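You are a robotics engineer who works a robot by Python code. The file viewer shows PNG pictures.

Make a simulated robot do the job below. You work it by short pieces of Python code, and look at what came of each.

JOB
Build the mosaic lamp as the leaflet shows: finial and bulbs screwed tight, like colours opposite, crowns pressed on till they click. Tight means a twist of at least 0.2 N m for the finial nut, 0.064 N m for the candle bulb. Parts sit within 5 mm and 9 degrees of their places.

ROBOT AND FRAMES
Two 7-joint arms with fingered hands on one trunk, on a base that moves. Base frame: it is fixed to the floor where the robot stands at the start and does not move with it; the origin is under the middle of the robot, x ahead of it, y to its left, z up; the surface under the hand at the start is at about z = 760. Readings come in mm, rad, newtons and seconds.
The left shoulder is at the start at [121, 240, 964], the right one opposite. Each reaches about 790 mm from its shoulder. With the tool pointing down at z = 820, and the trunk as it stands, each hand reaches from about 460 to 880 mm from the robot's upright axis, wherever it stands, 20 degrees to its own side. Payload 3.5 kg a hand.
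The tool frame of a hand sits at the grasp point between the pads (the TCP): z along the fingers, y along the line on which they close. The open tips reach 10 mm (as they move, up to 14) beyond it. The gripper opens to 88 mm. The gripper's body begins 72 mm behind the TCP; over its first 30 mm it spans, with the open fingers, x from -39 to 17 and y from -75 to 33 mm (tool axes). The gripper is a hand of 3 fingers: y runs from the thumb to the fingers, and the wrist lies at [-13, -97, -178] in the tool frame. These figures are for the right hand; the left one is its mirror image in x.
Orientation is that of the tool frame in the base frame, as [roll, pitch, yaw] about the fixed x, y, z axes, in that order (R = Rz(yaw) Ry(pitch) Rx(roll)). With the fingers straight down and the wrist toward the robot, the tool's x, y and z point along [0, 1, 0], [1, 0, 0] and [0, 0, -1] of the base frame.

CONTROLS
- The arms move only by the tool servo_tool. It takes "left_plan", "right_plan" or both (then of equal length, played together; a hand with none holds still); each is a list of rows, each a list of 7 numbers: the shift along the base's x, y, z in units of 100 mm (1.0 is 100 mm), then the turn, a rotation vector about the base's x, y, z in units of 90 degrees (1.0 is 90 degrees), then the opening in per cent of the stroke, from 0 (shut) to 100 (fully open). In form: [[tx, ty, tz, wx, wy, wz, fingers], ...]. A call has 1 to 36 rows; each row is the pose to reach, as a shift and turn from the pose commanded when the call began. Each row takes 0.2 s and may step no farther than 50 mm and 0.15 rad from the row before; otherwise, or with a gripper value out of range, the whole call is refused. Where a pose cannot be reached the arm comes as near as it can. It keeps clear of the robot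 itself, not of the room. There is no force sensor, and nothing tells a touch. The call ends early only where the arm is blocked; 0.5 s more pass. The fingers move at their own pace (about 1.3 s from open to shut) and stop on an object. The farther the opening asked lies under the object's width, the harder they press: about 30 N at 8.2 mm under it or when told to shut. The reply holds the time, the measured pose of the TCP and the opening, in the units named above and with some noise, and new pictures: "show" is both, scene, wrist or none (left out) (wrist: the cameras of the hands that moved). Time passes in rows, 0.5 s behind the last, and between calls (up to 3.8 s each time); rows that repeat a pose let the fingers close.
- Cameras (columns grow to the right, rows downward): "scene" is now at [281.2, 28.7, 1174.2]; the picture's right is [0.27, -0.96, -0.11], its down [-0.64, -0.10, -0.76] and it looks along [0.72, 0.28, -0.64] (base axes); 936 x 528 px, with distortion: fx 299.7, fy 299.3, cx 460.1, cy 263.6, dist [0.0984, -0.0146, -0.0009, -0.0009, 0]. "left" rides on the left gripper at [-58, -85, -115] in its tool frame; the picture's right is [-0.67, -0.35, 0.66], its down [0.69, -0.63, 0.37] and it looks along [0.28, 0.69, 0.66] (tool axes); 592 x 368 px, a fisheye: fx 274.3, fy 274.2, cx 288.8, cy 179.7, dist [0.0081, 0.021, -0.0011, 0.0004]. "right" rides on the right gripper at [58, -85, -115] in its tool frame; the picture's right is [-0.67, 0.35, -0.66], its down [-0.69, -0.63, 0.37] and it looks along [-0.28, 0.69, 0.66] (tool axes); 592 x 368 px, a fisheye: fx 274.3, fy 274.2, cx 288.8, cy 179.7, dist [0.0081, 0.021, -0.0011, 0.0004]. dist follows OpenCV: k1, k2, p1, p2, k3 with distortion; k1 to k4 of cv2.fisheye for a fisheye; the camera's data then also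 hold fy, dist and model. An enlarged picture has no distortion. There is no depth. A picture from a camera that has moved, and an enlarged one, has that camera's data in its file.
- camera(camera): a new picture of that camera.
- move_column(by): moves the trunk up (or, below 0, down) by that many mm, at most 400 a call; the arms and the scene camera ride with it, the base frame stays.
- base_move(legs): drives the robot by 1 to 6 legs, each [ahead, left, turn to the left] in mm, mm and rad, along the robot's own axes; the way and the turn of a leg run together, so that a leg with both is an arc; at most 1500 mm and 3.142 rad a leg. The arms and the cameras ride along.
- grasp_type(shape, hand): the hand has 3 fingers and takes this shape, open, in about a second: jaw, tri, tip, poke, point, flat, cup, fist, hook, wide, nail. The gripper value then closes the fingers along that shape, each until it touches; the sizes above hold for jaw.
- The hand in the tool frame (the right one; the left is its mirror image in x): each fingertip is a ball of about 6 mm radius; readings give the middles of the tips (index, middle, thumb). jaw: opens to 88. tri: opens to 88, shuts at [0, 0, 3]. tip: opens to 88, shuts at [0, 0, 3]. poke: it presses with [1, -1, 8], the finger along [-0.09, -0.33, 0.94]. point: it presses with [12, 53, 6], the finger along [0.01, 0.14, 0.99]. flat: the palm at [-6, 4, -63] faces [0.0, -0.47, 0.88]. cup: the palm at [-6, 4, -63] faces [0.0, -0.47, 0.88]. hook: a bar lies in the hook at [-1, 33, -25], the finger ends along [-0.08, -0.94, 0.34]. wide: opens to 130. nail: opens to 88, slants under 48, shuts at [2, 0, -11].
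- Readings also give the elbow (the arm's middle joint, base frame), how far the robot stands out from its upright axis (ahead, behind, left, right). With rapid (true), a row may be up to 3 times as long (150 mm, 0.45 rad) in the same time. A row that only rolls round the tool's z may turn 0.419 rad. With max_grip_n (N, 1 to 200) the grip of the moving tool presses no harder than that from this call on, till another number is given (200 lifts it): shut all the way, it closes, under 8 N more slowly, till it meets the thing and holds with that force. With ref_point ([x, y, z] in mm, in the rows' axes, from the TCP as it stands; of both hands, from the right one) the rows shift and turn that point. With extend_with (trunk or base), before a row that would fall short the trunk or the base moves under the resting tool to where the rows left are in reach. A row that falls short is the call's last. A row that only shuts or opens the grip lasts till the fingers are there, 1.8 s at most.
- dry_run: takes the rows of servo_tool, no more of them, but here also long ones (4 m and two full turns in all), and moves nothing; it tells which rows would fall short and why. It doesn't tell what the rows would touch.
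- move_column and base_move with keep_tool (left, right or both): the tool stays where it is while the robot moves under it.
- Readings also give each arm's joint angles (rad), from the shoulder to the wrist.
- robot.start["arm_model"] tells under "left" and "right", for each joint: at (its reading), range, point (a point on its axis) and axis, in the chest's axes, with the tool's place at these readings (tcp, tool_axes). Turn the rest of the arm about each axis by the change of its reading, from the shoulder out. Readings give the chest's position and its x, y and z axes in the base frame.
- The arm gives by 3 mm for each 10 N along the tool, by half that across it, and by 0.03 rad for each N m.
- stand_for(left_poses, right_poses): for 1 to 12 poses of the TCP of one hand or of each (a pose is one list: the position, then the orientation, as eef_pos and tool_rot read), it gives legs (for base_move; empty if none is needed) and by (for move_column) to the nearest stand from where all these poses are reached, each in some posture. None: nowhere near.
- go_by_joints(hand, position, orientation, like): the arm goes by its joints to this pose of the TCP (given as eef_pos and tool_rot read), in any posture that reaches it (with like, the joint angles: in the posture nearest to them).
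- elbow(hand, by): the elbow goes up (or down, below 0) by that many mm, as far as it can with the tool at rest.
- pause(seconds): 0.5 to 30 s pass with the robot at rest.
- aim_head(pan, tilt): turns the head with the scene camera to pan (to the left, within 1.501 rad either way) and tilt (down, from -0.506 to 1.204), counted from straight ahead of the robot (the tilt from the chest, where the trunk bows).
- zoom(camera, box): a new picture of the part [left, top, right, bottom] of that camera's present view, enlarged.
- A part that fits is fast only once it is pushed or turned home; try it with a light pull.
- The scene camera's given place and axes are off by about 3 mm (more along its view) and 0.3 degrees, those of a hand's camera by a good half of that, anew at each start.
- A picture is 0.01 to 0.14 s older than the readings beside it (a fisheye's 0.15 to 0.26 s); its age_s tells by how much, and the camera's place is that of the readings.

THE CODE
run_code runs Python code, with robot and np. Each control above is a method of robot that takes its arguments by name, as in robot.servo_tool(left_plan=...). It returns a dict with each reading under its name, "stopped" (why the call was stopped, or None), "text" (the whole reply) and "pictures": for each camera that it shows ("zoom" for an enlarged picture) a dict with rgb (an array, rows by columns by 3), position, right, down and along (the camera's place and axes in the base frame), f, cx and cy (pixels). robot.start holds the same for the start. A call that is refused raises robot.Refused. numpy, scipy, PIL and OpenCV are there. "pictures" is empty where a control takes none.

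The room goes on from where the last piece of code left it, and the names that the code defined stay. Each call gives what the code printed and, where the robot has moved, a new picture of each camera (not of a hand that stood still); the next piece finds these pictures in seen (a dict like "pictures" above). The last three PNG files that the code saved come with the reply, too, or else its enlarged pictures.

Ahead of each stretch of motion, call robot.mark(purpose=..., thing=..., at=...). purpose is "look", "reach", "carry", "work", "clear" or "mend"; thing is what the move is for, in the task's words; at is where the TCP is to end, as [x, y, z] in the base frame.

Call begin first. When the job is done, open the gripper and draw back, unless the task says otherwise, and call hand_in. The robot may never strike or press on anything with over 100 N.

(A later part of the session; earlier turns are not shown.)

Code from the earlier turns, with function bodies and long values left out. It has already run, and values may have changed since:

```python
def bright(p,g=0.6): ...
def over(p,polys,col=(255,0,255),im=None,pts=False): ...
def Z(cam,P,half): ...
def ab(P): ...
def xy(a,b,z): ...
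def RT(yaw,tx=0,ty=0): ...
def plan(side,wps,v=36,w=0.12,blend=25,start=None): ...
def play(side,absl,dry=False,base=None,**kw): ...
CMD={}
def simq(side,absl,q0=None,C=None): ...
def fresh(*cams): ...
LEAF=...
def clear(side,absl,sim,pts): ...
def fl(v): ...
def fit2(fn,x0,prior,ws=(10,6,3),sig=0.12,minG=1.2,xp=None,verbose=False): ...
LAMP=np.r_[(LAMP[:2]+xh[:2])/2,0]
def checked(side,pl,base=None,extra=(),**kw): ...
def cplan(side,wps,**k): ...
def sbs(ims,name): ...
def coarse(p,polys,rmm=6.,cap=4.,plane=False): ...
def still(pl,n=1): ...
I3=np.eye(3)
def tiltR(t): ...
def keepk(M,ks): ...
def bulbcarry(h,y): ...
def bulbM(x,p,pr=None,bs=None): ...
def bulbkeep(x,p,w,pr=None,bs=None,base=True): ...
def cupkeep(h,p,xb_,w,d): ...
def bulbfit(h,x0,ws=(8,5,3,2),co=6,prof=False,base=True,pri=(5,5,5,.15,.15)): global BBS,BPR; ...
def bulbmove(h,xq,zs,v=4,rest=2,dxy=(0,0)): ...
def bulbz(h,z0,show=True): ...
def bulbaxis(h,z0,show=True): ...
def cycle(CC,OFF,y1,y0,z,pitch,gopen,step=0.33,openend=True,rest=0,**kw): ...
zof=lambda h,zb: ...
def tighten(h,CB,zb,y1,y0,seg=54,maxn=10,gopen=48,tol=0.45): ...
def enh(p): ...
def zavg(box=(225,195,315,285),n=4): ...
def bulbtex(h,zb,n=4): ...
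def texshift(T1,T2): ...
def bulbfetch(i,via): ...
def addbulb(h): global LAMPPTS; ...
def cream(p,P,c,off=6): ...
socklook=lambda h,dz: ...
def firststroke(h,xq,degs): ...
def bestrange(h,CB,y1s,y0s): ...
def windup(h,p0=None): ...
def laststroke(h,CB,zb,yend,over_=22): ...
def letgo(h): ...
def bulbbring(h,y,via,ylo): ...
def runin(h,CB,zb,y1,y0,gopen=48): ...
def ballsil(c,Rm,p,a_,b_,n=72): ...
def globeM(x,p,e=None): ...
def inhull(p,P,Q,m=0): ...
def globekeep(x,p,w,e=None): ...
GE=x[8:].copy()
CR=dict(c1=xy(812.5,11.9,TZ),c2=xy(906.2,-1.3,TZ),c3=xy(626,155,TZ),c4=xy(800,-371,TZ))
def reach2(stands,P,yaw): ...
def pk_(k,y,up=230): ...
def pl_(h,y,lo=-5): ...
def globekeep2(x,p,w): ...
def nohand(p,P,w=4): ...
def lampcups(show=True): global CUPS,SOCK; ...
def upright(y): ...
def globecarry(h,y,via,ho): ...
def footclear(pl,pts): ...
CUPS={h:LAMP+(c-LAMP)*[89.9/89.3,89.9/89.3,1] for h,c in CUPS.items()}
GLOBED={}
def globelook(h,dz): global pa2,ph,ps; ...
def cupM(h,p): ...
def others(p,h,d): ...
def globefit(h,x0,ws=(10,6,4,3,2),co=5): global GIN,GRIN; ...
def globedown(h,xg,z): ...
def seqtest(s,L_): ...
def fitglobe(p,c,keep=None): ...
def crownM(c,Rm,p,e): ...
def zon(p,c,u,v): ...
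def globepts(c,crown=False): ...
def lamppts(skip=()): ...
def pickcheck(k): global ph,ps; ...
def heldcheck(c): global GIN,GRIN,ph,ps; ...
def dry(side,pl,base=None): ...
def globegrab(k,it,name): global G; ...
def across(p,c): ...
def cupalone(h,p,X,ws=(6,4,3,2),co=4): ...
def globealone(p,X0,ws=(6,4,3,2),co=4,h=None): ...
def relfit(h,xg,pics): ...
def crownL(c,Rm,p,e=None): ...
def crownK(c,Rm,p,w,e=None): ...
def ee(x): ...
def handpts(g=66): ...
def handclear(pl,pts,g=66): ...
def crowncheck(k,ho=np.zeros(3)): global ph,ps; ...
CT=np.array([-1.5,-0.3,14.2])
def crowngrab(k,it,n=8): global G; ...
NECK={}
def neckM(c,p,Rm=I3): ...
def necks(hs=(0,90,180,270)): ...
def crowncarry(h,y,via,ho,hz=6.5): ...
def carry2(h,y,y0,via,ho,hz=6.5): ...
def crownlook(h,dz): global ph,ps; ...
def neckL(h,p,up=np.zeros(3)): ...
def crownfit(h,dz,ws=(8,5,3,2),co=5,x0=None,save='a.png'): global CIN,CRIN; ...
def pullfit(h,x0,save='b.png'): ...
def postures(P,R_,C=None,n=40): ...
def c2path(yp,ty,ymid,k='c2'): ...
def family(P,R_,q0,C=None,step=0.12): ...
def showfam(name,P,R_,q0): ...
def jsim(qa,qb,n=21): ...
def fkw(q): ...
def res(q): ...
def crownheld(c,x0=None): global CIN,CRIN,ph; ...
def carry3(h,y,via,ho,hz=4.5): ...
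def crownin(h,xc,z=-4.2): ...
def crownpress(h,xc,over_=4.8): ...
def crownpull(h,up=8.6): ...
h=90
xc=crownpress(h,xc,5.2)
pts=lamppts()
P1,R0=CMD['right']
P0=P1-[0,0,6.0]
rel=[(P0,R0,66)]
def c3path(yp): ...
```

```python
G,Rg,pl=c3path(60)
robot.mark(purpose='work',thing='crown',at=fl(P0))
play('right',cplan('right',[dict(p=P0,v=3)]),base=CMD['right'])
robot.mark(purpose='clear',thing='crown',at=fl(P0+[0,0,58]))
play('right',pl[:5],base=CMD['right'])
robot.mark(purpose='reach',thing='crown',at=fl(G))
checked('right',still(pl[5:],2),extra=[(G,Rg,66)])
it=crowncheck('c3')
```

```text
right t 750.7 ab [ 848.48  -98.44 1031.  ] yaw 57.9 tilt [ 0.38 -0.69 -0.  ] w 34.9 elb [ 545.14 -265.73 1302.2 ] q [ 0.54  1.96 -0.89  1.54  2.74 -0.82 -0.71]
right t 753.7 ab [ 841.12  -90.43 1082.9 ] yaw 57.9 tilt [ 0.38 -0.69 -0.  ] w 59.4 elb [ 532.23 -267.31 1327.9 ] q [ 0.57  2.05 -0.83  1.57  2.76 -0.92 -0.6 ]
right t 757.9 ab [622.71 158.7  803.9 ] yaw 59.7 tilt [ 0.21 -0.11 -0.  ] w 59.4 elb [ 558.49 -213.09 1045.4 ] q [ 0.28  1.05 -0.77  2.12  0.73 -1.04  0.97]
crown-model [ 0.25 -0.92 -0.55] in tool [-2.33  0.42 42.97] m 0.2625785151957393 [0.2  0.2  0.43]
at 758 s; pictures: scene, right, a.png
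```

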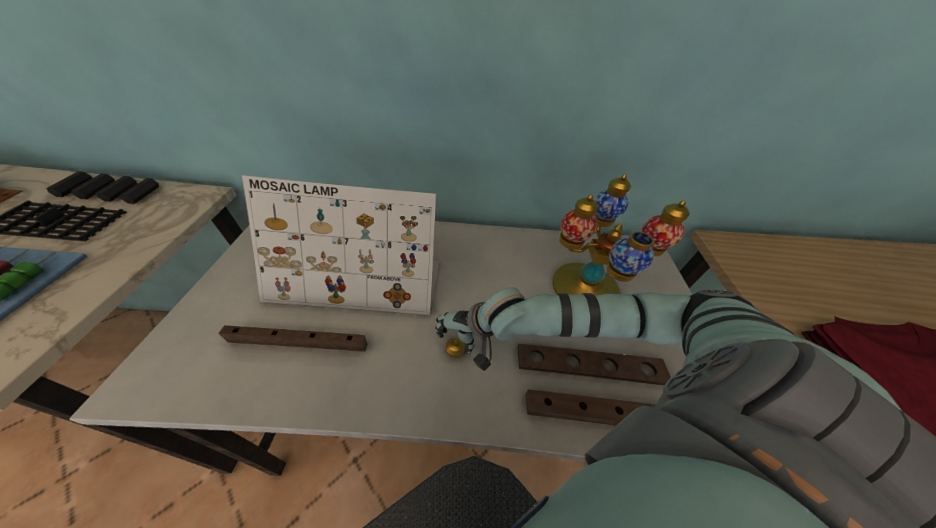

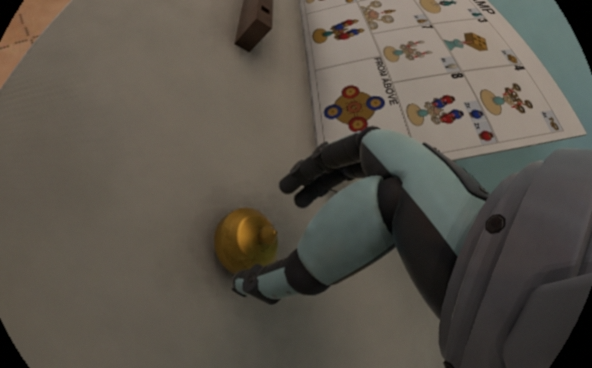

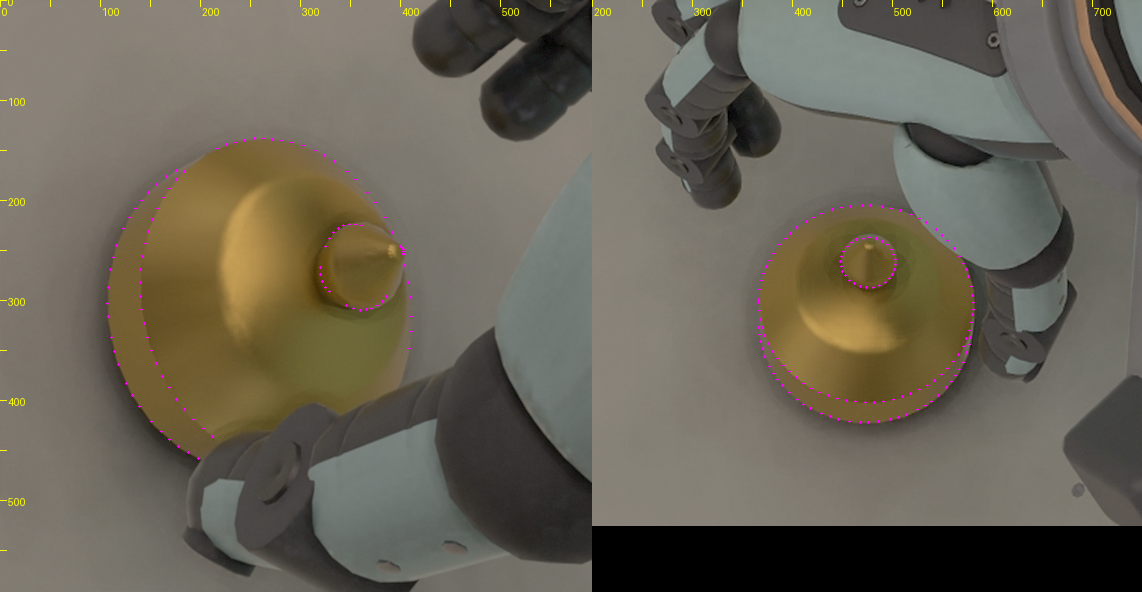

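```python
xh=crowngrab('c3',it+[0,0,-0.3])
h=180;necks((180,));ho=xy(-1,0.3,1.0);P0,R0=CMD['right']
via=[(P0+xy(12,-35,110),60),(xy(690,-70,1055),60),(NECK[h]+xy(-12,16,52),0)]
T,RQ,pl=carry3(h,60,via,ho);sim=simq('right',pl)
t=dry('right',pl+[(T-[0,0,30],RQ,0)]);hc=handclear(pl,pts,45);cc=[int(np.linalg.norm(pts-(p+R_@CIN+[0,0,12]),axis=1).min()-23) for p,R_,g in pl]
print(t,sim[-1][0],clear('right',pl,sim,pts),hc,cc)
```

```text
[623.8  157.82 775.23]
right t 760.4 ab [623.   156.89 775.2 ] yaw 59.7 tilt [ 0.21 -0.11 -0.  ] w 39.4 elb [ 552.04 -208.18 1030.  ] q [ 0.26  1.   -0.79  2.04  0.66 -0.97  0.93]
right t 761.7 ab [623.38 157.21 798.9 ] yaw 59.7 tilt [ 0.21 -0.11 -0.  ] w 37.4 elb [ 559.71 -213.99 1040.1 ] q [ 0.27  1.04 -0.77  2.1   0.72 -1.03  0.96]
tilt [0.42 0.39] m 0.30 CIN [-1.4  -1.22 14.54] band mid in tool [-1.53 -1.33  2.74] [[4.6, 22.7, 2.4], [-10.8, 22.9, 2.4], [-0.2, -27.8, 4.2]]
180 [ 761.2  -187.72 1023.09] [ 1.5  -0.77  0.  ] 0.7129123860405528
every row is in reach [ 0.31  2.33 -1.15  1.73 -0.03  0.84  1.21] [120. 118.  67. 134.] [256, 244, 233, 224, 209, 188, 167, 149, 135, 122, 116, 101, 78, 57, 47, 46, 39, 30, 24, 22] [308, 293, 276, 261, 242, 217, 193, 171, 153, 134, 114, 96, 73, 47, 29, 22, 18, 10, 5, 3]
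at 762 s; pictures: scene, right, a.png
```

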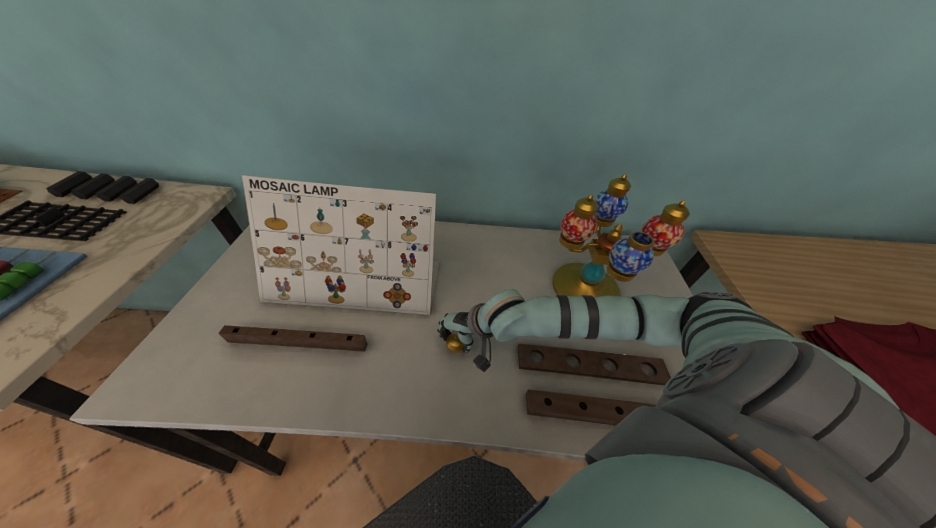

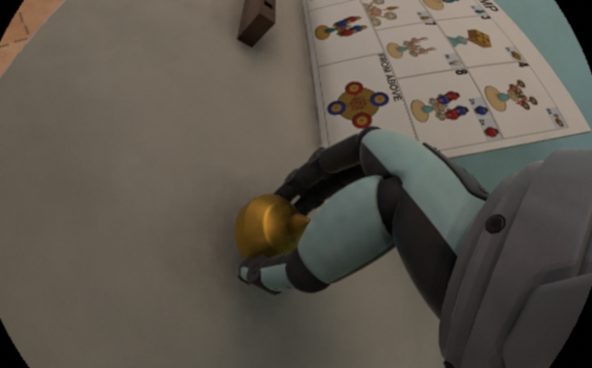

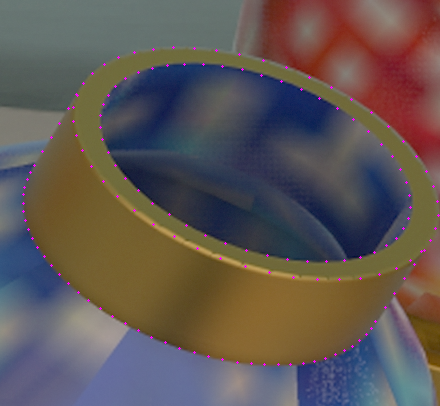

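```python
for y1,y2,y3 in((60,60,60),(55,40,45),(50,30,40),(50,25,30),(70,85,85)):
    via=[(P0+xy(12,-35,110),y1),(xy(690,-70,1055),y2),(NECK[h]+xy(-12,16,52),0)]
    T,RQ,pl=carry3(h,y3,via,ho);sim=simq('right',pl)
    print(y1,y2,y3,dry('right',pl+[(T-[0,0,30],RQ,0)])[:100],[round(s[0][5],1) for s in sim[::2]],[round(s[0][4],1) for s in sim[::2]],sim[-1][0])
```

```text
60 60 60 every row is in reach [np.float64(-1.0), np.float64(-1.1), np.float64(-1.0), np.float64(-0.6), np.float64(-0.0), np.float64(0.3), np.float64(0.5), np.float64(0.8), np.float64(0.9), np.float64(0.8)] [np.float64(0.7), np.float64(0.9), np.float64(1.1), np.float64(1.1), np.float64(1.0), np.float64(0.6), np.float64(0.1), np.float64(0.0), np.float64(-0.0), np.float64(-0.0)] [ 0.31  2.33 -1.15  1.73 -0.03  0.84  1.21]
55 40 45 every row is in reach [np.float64(-1.0), np.float64(-1.1), np.float64(-1.1), np.float64(-0.8), np.float64(-0.3), np.float64(-0.0), np.float64(0.2), np.float64(0.5), np.float64(0.6), np.float64(0.6)] [np.float64(0.7), np.float64(0.9), np.float64(1.0), np.float64(1.0), np.float64(0.6), np.float64(0.5), np.float64(-0.3), np.float64(-0.3), np.float64(-0.4), np.float64(-0.3)] [ 0.7   2.35 -1.38  1.86 -0.34  0.59  1.78]
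50 30 40 every row is in reach [np.float64(-1.0), np.float64(-1.2), np.float64(-1.2), np.float64(-1.0), np.float64(-0.4), np.float64(-0.2), np.float64(-0.3), np.float64(-0.6), np.float64(-0.7), np.float64(-0.7)] [np.float64(0.7), np.float64(0.9), np.float64(1.0), np.float64(1.0), np.float64(0.5), np.float64(0.4), np.float64(2.0), np.float64(2.3), np.float64(2.5), np.float64(2.5)] [ 1.26  2.36 -1.7   1.9   2.5  -0.65 -0.5 ]
50 25 30 every row is in reach [np.float64(-1.0), np.float64(-1.2), np.float64(-1.2), np.float64(-1.0), np.float64(-0.5), np.float64(-0.3), np.float64(-0.2), np.float64(-0.5), np.float64(-0.6), np.float64(-0.5)] [np.float64(0.7), np.float64(0.9), np.float64(1.0), np.float64(1.0), np.float64(0.5), np.float64(0.7), np.float64(1.6), np.float64(2.2), np.float64(2.3), np.float64(2.3)] [ 1.09  2.37 -1.59  1.97  2.33 -0.5  -0.23]
70 85 85 every row is in reach [np.float64(-1.0), np.float64(-1.0), np.float64(-0.8), np.float64(-0.5), np.float64(-0.4), np.float64(-0.7), np.float64(-1.1), np.float64(-1.4), np.float64(-1.5), np.float64(-1.4)] [np.float64(0.8), np.float64(0.9), np.float64(1.2), np.float64(1.6), np.float64(2.5), np.float64(2.8), np.float64(2.8), np.float64(2.8), np.float64(2.8), np.float64(2.8)] [ 1.92  2.22 -2.15  1.53  2.83 -1.43 -1.05]
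at 762 s; pictures: scene
```

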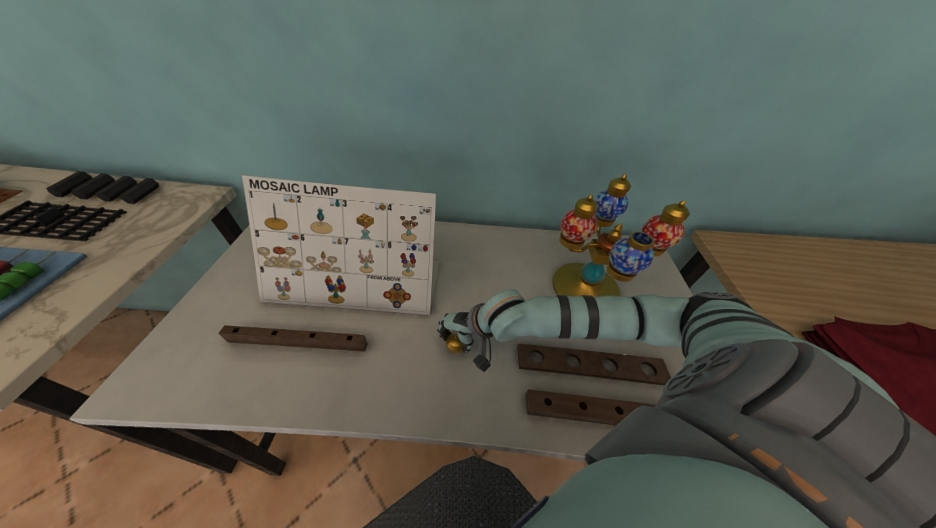

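```python
via=[(P0+xy(12,-35,110),60),(xy(690,-70,1055),60),(NECK[h]+xy(-12,16,52),0)]
T,RQ,pl=carry3(h,62,via,ho,hz=5)
robot.mark(purpose='carry',thing='crown',at=fl(T-[0,0,12]))
checked('right',still(pl,2),extra=[(T-[0,0,25],RQ,0)])
crownlook(h,5);xc=crownfit(h,5)
```

```text
right t 766.8 ab [ 759.4 -185.5 1043.1] yaw 62.1 tilt [ 0.44 -0.46 -0.  ] w 37.0 elb [ 498.25 -240.18 1400.  ] q [ 0.23  2.35 -1.11  1.72  0.04  0.9   1.1 ]
plug-neck [ 1.38 -0.58  3.43] tilt [-0.18  0.36] d hand [ 2.31 -1.52 -1.71] d scene [ 0.32 -0.06 -0.23] m 0.30 sd [0.17 0.15 0.15] band mid in tool [-1.83 -0.85  2.21] [[4.6, 22.7, 2.4], [-9.4, 22.9, 3.8], [-0.2, -27.8, 4.2]]
at 767 s; pictures: scene, right, a.png
```

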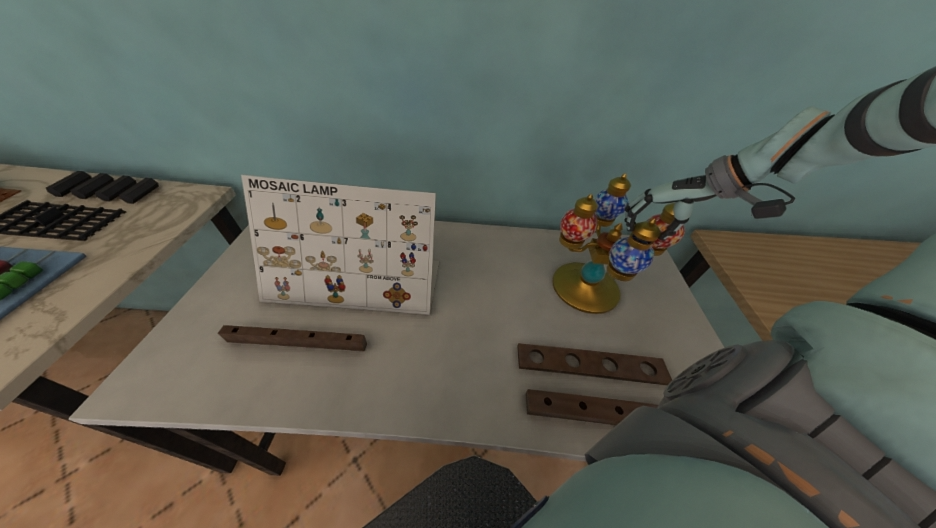

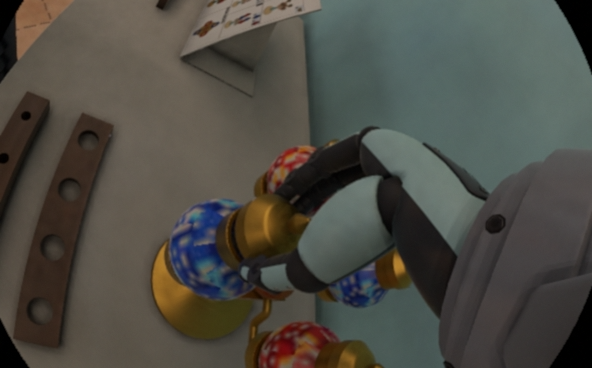

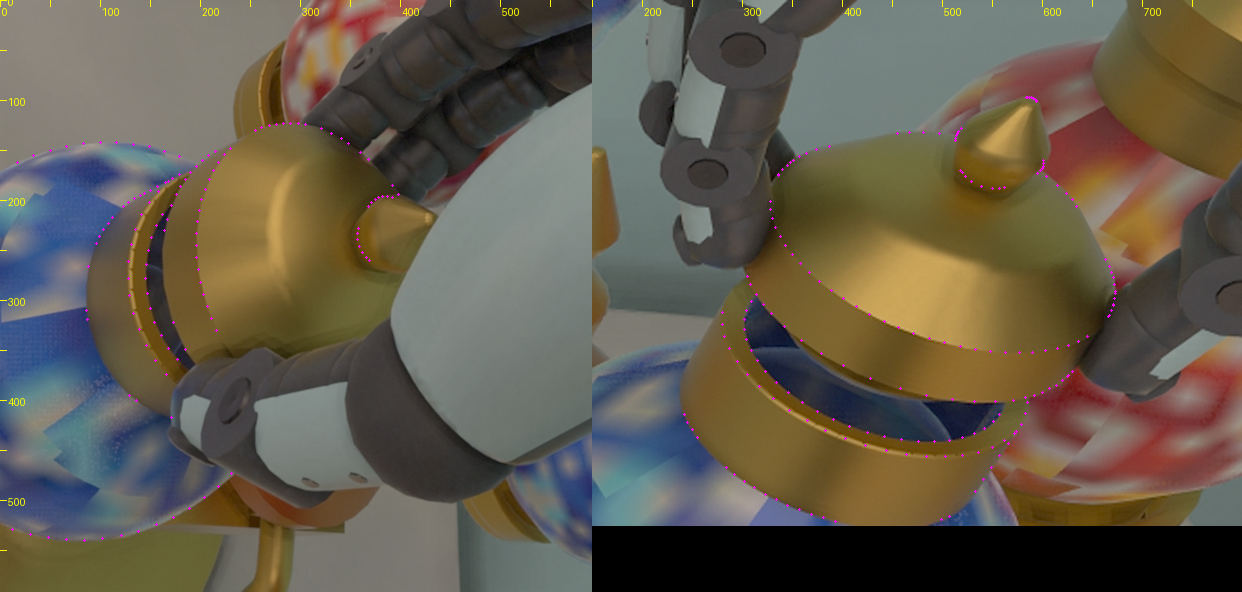

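```python
x_=xc.copy();x_[:2]=NECK[h][:2]+0.85*(xc[:2]-NECK[h][:2])
xc=crownin(h,x_)
```

```text
right t 768.3 ab [ 758.63 -184.4  1036.  ] yaw 62.1 tilt [ 0.44 -0.46 -0.  ] w 37.0 elb [ 498.9  -247.01 1394.5 ] q [ 0.23  2.34 -1.11  1.73  0.05  0.88  1.09]
plug-neck [-0.63  0.79 -2.43] tilt [-0.28  0.29] d hand [ 1.32  0.73 -1.62] d scene [ 0.24 -0.04 -0.06] m 0.39 sd [0.19 0.15 0.16] band mid in tool [-1.6  -1.19  2.27] [[4.6, 22.7, 2.4], [-9.4, 22.9, 3.8], [-0.2, -27.8, 4.2]]
[ 758.29 -185.01 1035.97]
at 768 s; pictures: scene, right, a.png
```

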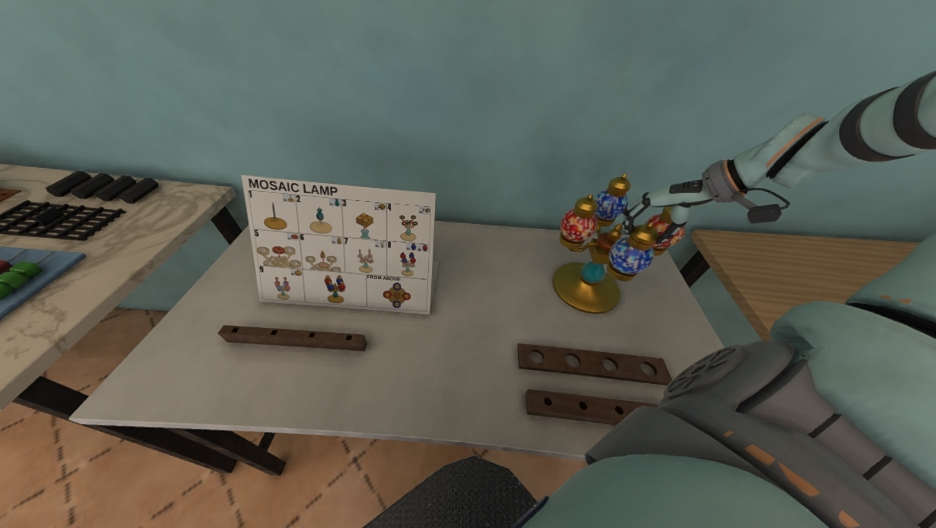

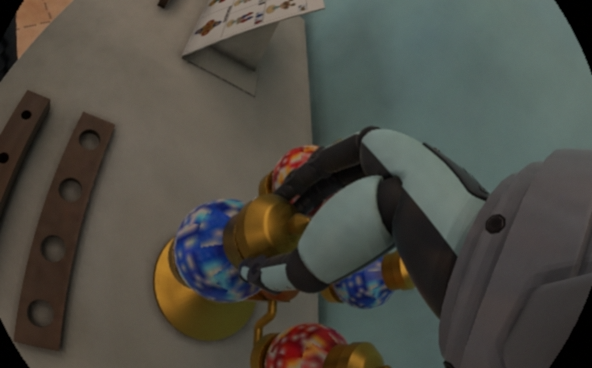

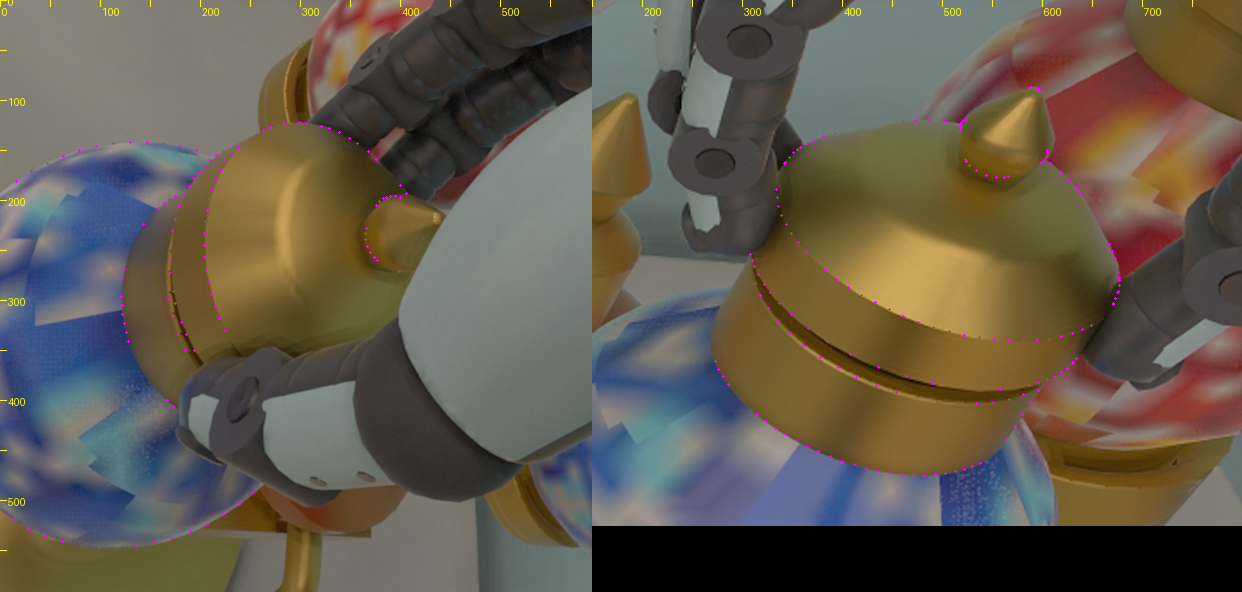

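```python
xc=crownpress(h,xc,4.6)
```

```text
right t 769.8 ab [ 758.22 -184.4  1031.2 ] yaw 62.1 tilt [ 0.32 -0.57 -0.  ] w 33.4 elb [ 497.05 -246.57 1390.4 ] q [ 0.23  2.33 -1.12  1.72  0.05  0.87  1.09]
plug-neck [-0.12  0.   -6.74] tilt [-0.14 -0.23] d hand [ 1.91 -1.38 -0.4 ] d scene [ 0.52 -0.06  0.41] m 0.26 sd [0.2  0.2  0.19] band mid in tool [-1.74 -1.2   1.08] [[5.9, 22.9, 2.9], [-8.9, 21.6, 3.1], [0.5, -27.6, 3.2]]
[ 758.6 -185.4 1026.8]
at 770 s; pictures: scene, right, a.png, b.png
```

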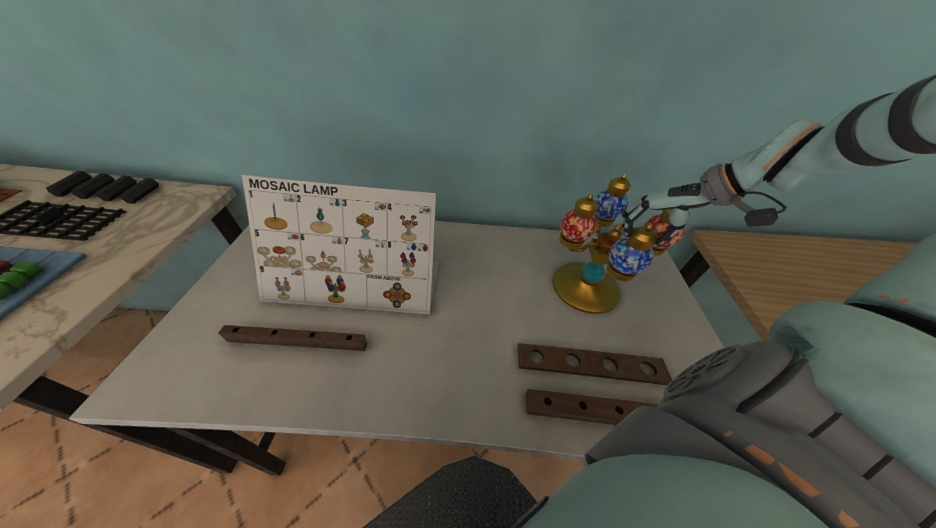

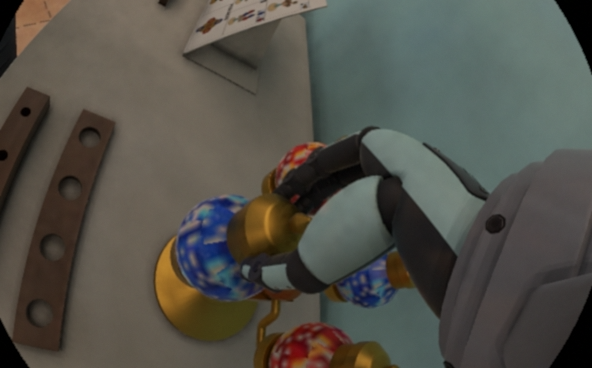

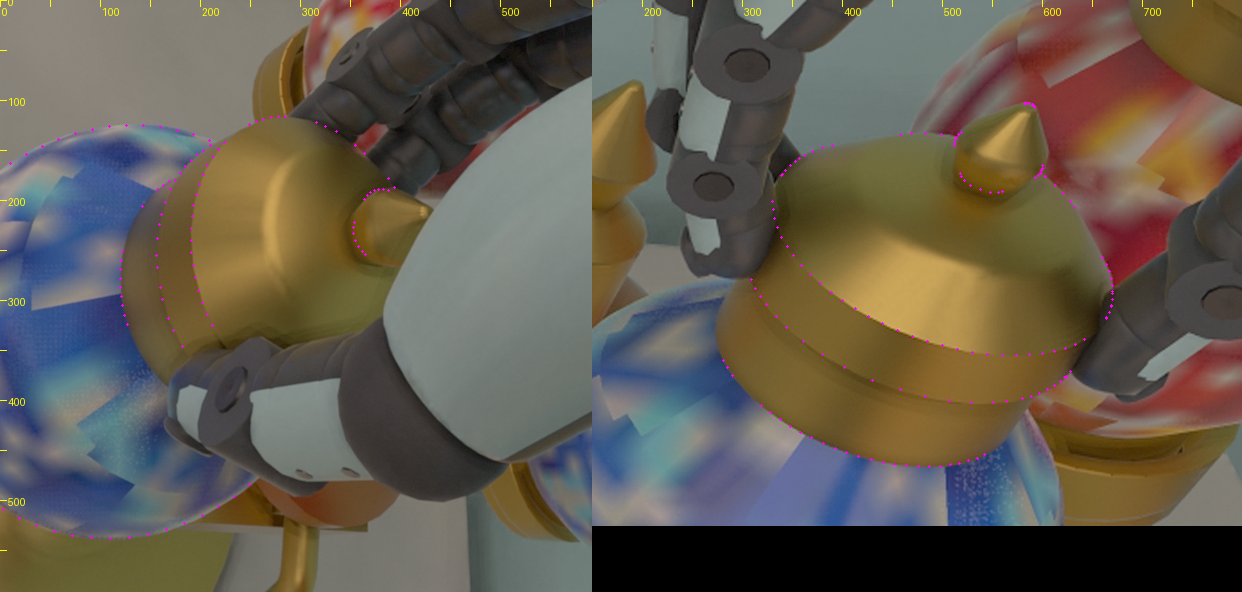

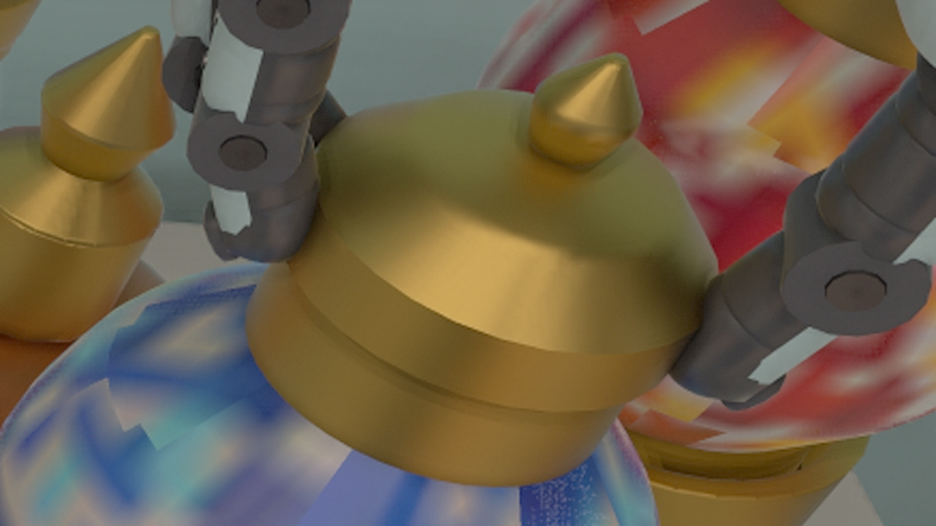

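```python
crownpull(h,8.2)
```

```text
right t 771.3 ab [ 760.4  -186.46 1035.7 ] yaw 62.1 tilt [ 0.44 -0.46 -0.  ] w 33.4 elb [ 501.36 -243.99 1391.9 ] q [ 0.23  2.33 -1.11  1.72  0.05  0.88  1.09]
crown rise 3.1 globe rise 2.6
at 771 s; pictures: scene, right, b.png, a.png
```

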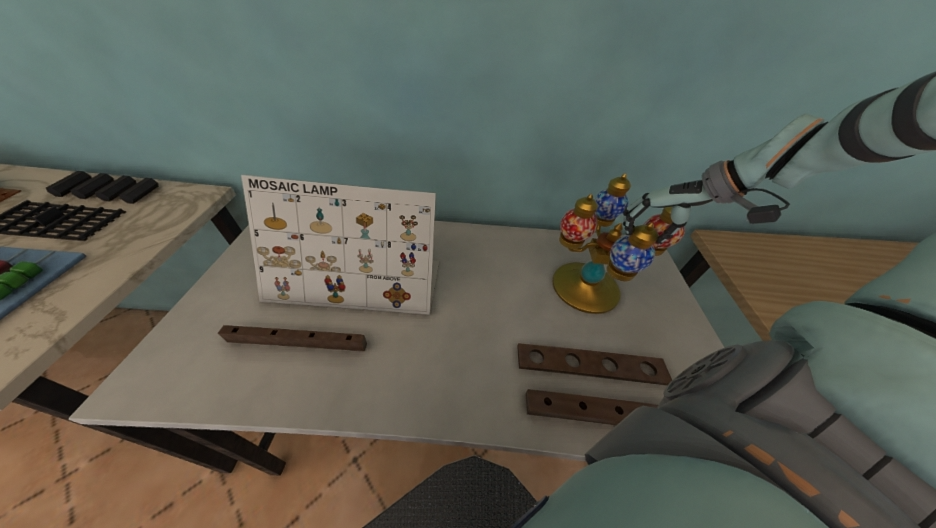

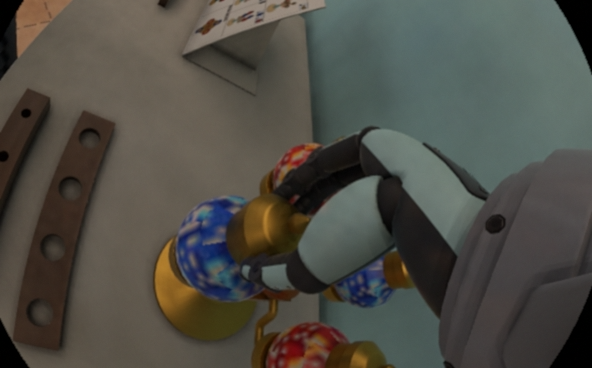

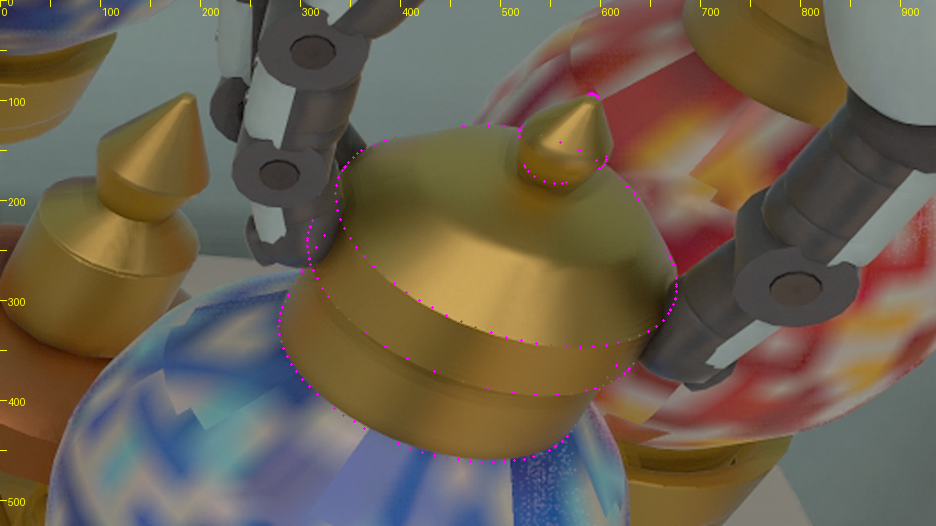

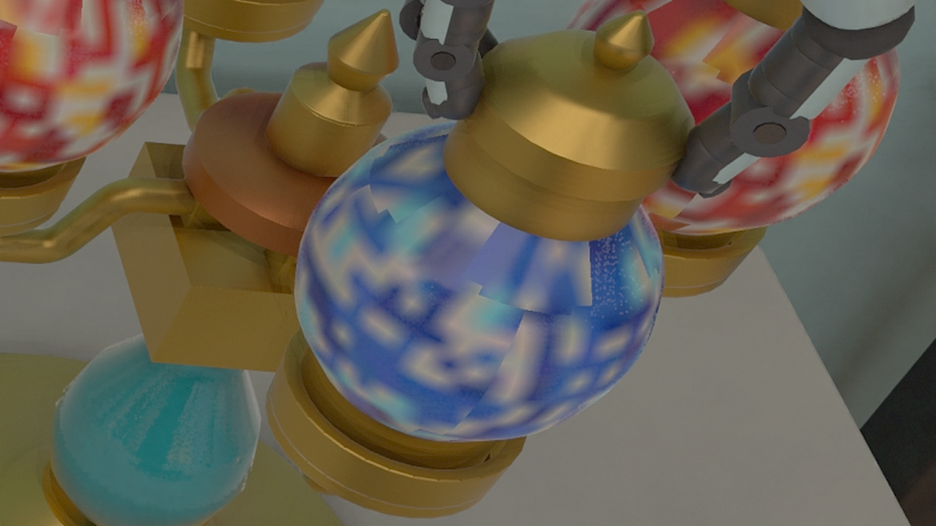

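```python
GLOBED[180]=2;pts=lamppts()
P1,R0=CMD['right'];P0=P1-[0,0,4.8];rel=[(P0,R0,70)]
ok=None
for E_,ye in((xy(660,-250,1130),55),(xy(680,-300,1130),45),(xy(700,-320,1140),45),(xy(720,-260,1170),55)):
    pl=rel+plan('right',[dict(p=P0+[0,0,60],v=20),dict(p=E_,R=RT(ye),g=100)],start=rel[0],v=32)
    t=dry('right',pl);print(ab(E_),t[:120],handclear(pl,pts,80))
    if t.startswith('every'): ok=pl;break
assert ok
robot.mark(purpose='work',thing='crown',at=fl(P0))
play('right',cplan('right',[dict(p=P0,v=3)]),base=CMD['right'])
robot.mark(purpose='clear',thing='crown',at=fl(E_))
play('right',still(ok,1),base=CMD['right'])
fresh('scene','right')
bright(Z('scene',LAMP+[0,0,915],85),0.7).save('a.png');bright(Z('right',LAMP+[0,0,960],120),0.7).save('b.png')
```

```text
[ 660. -250. 1130.] right hand would fall short: row 8, 9, 10 (row 8: joint 2 at its end (1 is at the shoulder); short by 20.0 mm and 0.017  [25, 25, 30, 44, 51, 46, 51, 71, 91, 98]
[ 680. -300. 1130.] right hand would fall short: row 9, 10, 11 (row 9: joint 2 at its end (1 is at the shoulder); short by 25.0 mm and 0.052 [25, 25, 29, 42, 51, 46, 47, 63, 87, 107, 114]
[ 700. -320. 1140.] right hand would fall short: row 10, 11 (row 10: joint 2 at its end (1 is at the shoulder); short by 12.0 mm and 0.017 r [25, 25, 30, 44, 51, 45, 50, 70, 96, 118, 127]
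[ 720. -260. 1170.] every row is in reach [25, 25, 29, 42, 53, 57, 69, 90, 109, 116]
right t 772.2 ab [ 758.17 -184.6  1031.2 ] yaw 62.1 tilt [ 0.44 -0.57 -0.  ] w 32.7 elb [ 498.65 -242.43 1391.3 ] q [ 0.23  2.33 -1.12  1.72  0.05  0.87  1.09]
right t 775.9 ab [ 721.14 -260.52 1170.5 ] yaw 55.1 tilt [0.09 0.23 0.  ] w 82.2 elb [ 401.41 -270.44 1409.2 ] q [ 0.78  2.56 -1.39  1.58 -0.47  1.31  1.36]
at 776 s; pictures: scene, right, a.png, b.png
```

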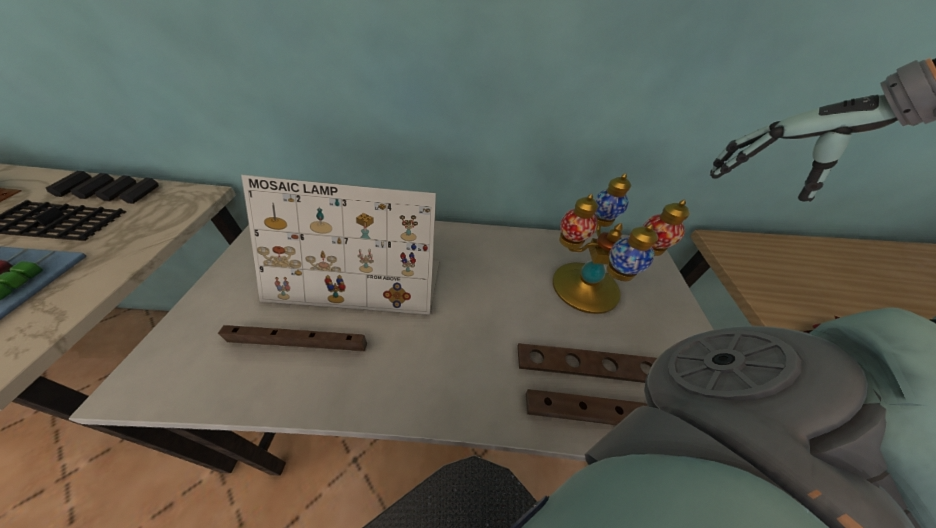

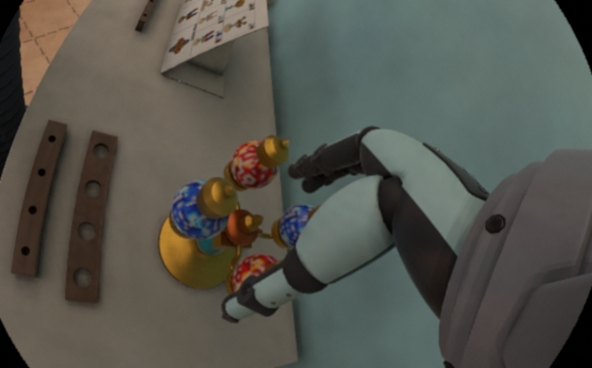

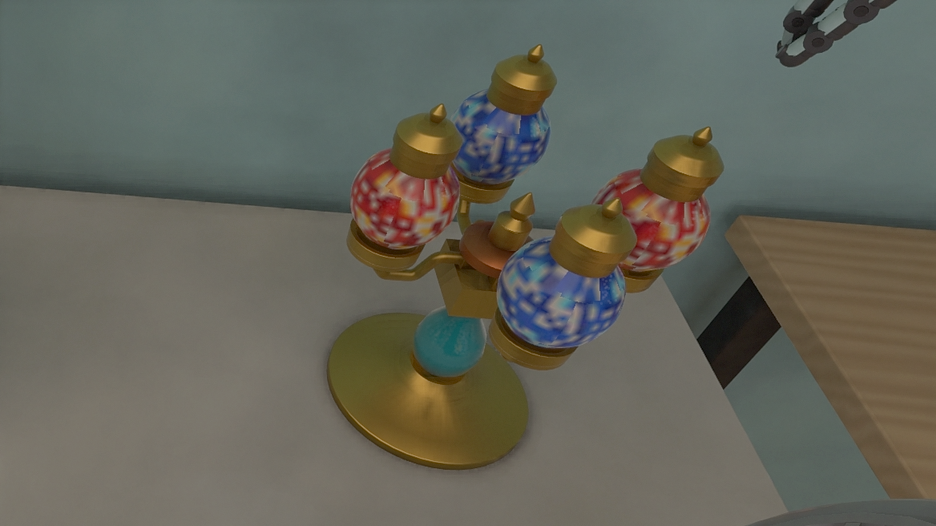

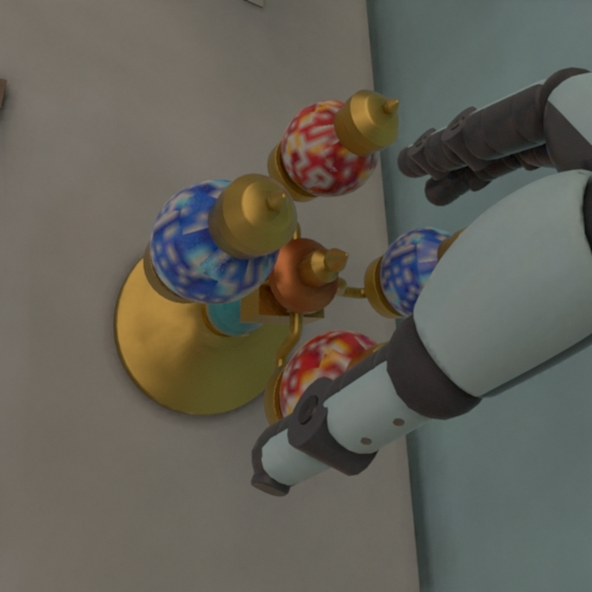

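```python
fresh('scene');ims=[]
for h in(0,90,180,270):
    c=CUPS[h]+[0,0,-11];p=Z('scene',c+[0,0,62],36);B,v=across(p,c)
    def mdl(x):
        Rm=tiltR(x[2:4]);f=c+x[:2]@B;top=f+Rm[:,2]*GE[5];G_=globeM(np.r_[f,x[2:4]],p)
        return [G_[2],G_[8]]+crownL(top+Rm[:,2]*(-7+x[4]),Rm,p)
    x=np.zeros(5);x[:2]=B@coarse(p,mdl(x),4)
    for w in(6,4,2):
        M=mdl(x);kk=[np.ones(len(M[0]),bool),~inhull(p,M[1],np.vstack([M[0],M[2]]),w+2)]+crownK(c+x[:2]@B+[0,0,GE[5]-7],I3,p,w)
        for q in others(p,h,np.zeros(3)): kk=[k&~inhull(p,l_,q,w+3) for k,l_ in zip(kk,M)]
        fn=lambda x:[(p,l_) for l_ in keepk(mdl(x),kk)]
        x,m,sd=fit2(fn,x,[4,4,.03,.03,2],ws=(w,),minG=0.4,xp=np.zeros(5))
    print(h,'foot across view',x[:2].round(1),'tilt',np.degrees(x[2:4]).round(1),'crown above seat %.1f'%x[4],'m %.2f'%m)
    ims.append(over(p,[l_ for _,l_ in fn(x)],pts=True).crop((260,0,700,526)))
sbs(ims,'a.png');bright(Z('scene',LAMP+[0,0,935],26),0.6).save('b.png')
```

```text
0 foot across view [1.5 0.7] tilt [0.2 0.4] crown above seat -0.0 m 0.22
90 foot across view [2.3 0.6] tilt [-0.2 -0.1] crown above seat 0.1 m 0.20
180 foot across view [-0.  -0.7] tilt [ 0.  -0.2] crown above seat 0.1 m 0.25
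270 foot across view [0.1 1.3] tilt [ 0.1 -0.1] crown above seat 0.2 m 0.21
at 776 s; pictures: a.png, b.png
```

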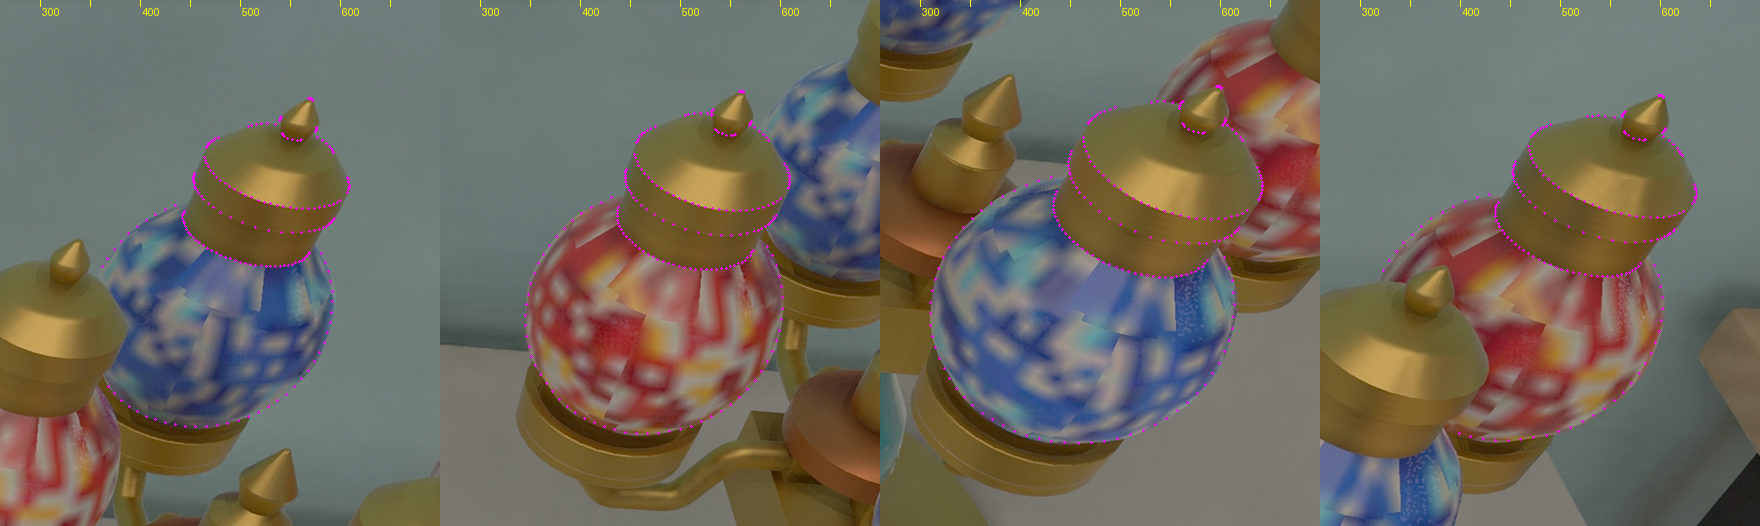

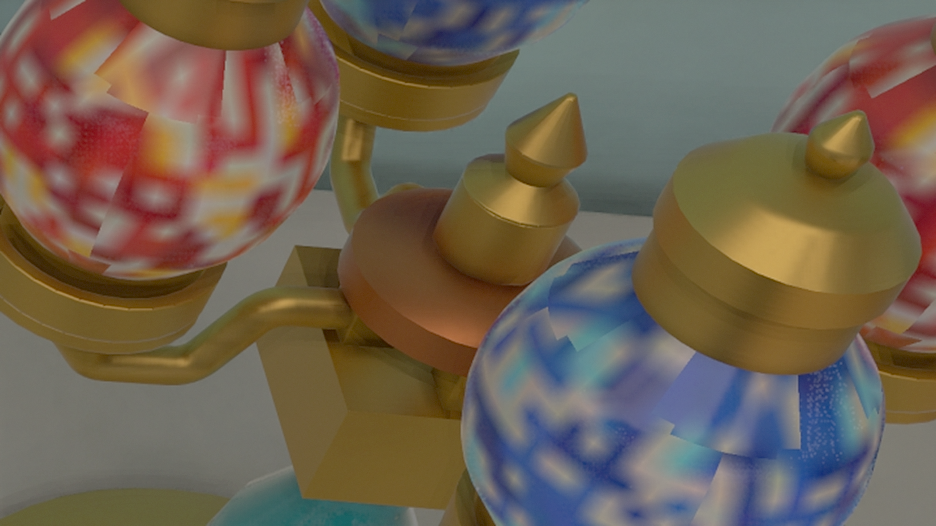

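Request:
hand_in()

```text
Handed in.
```

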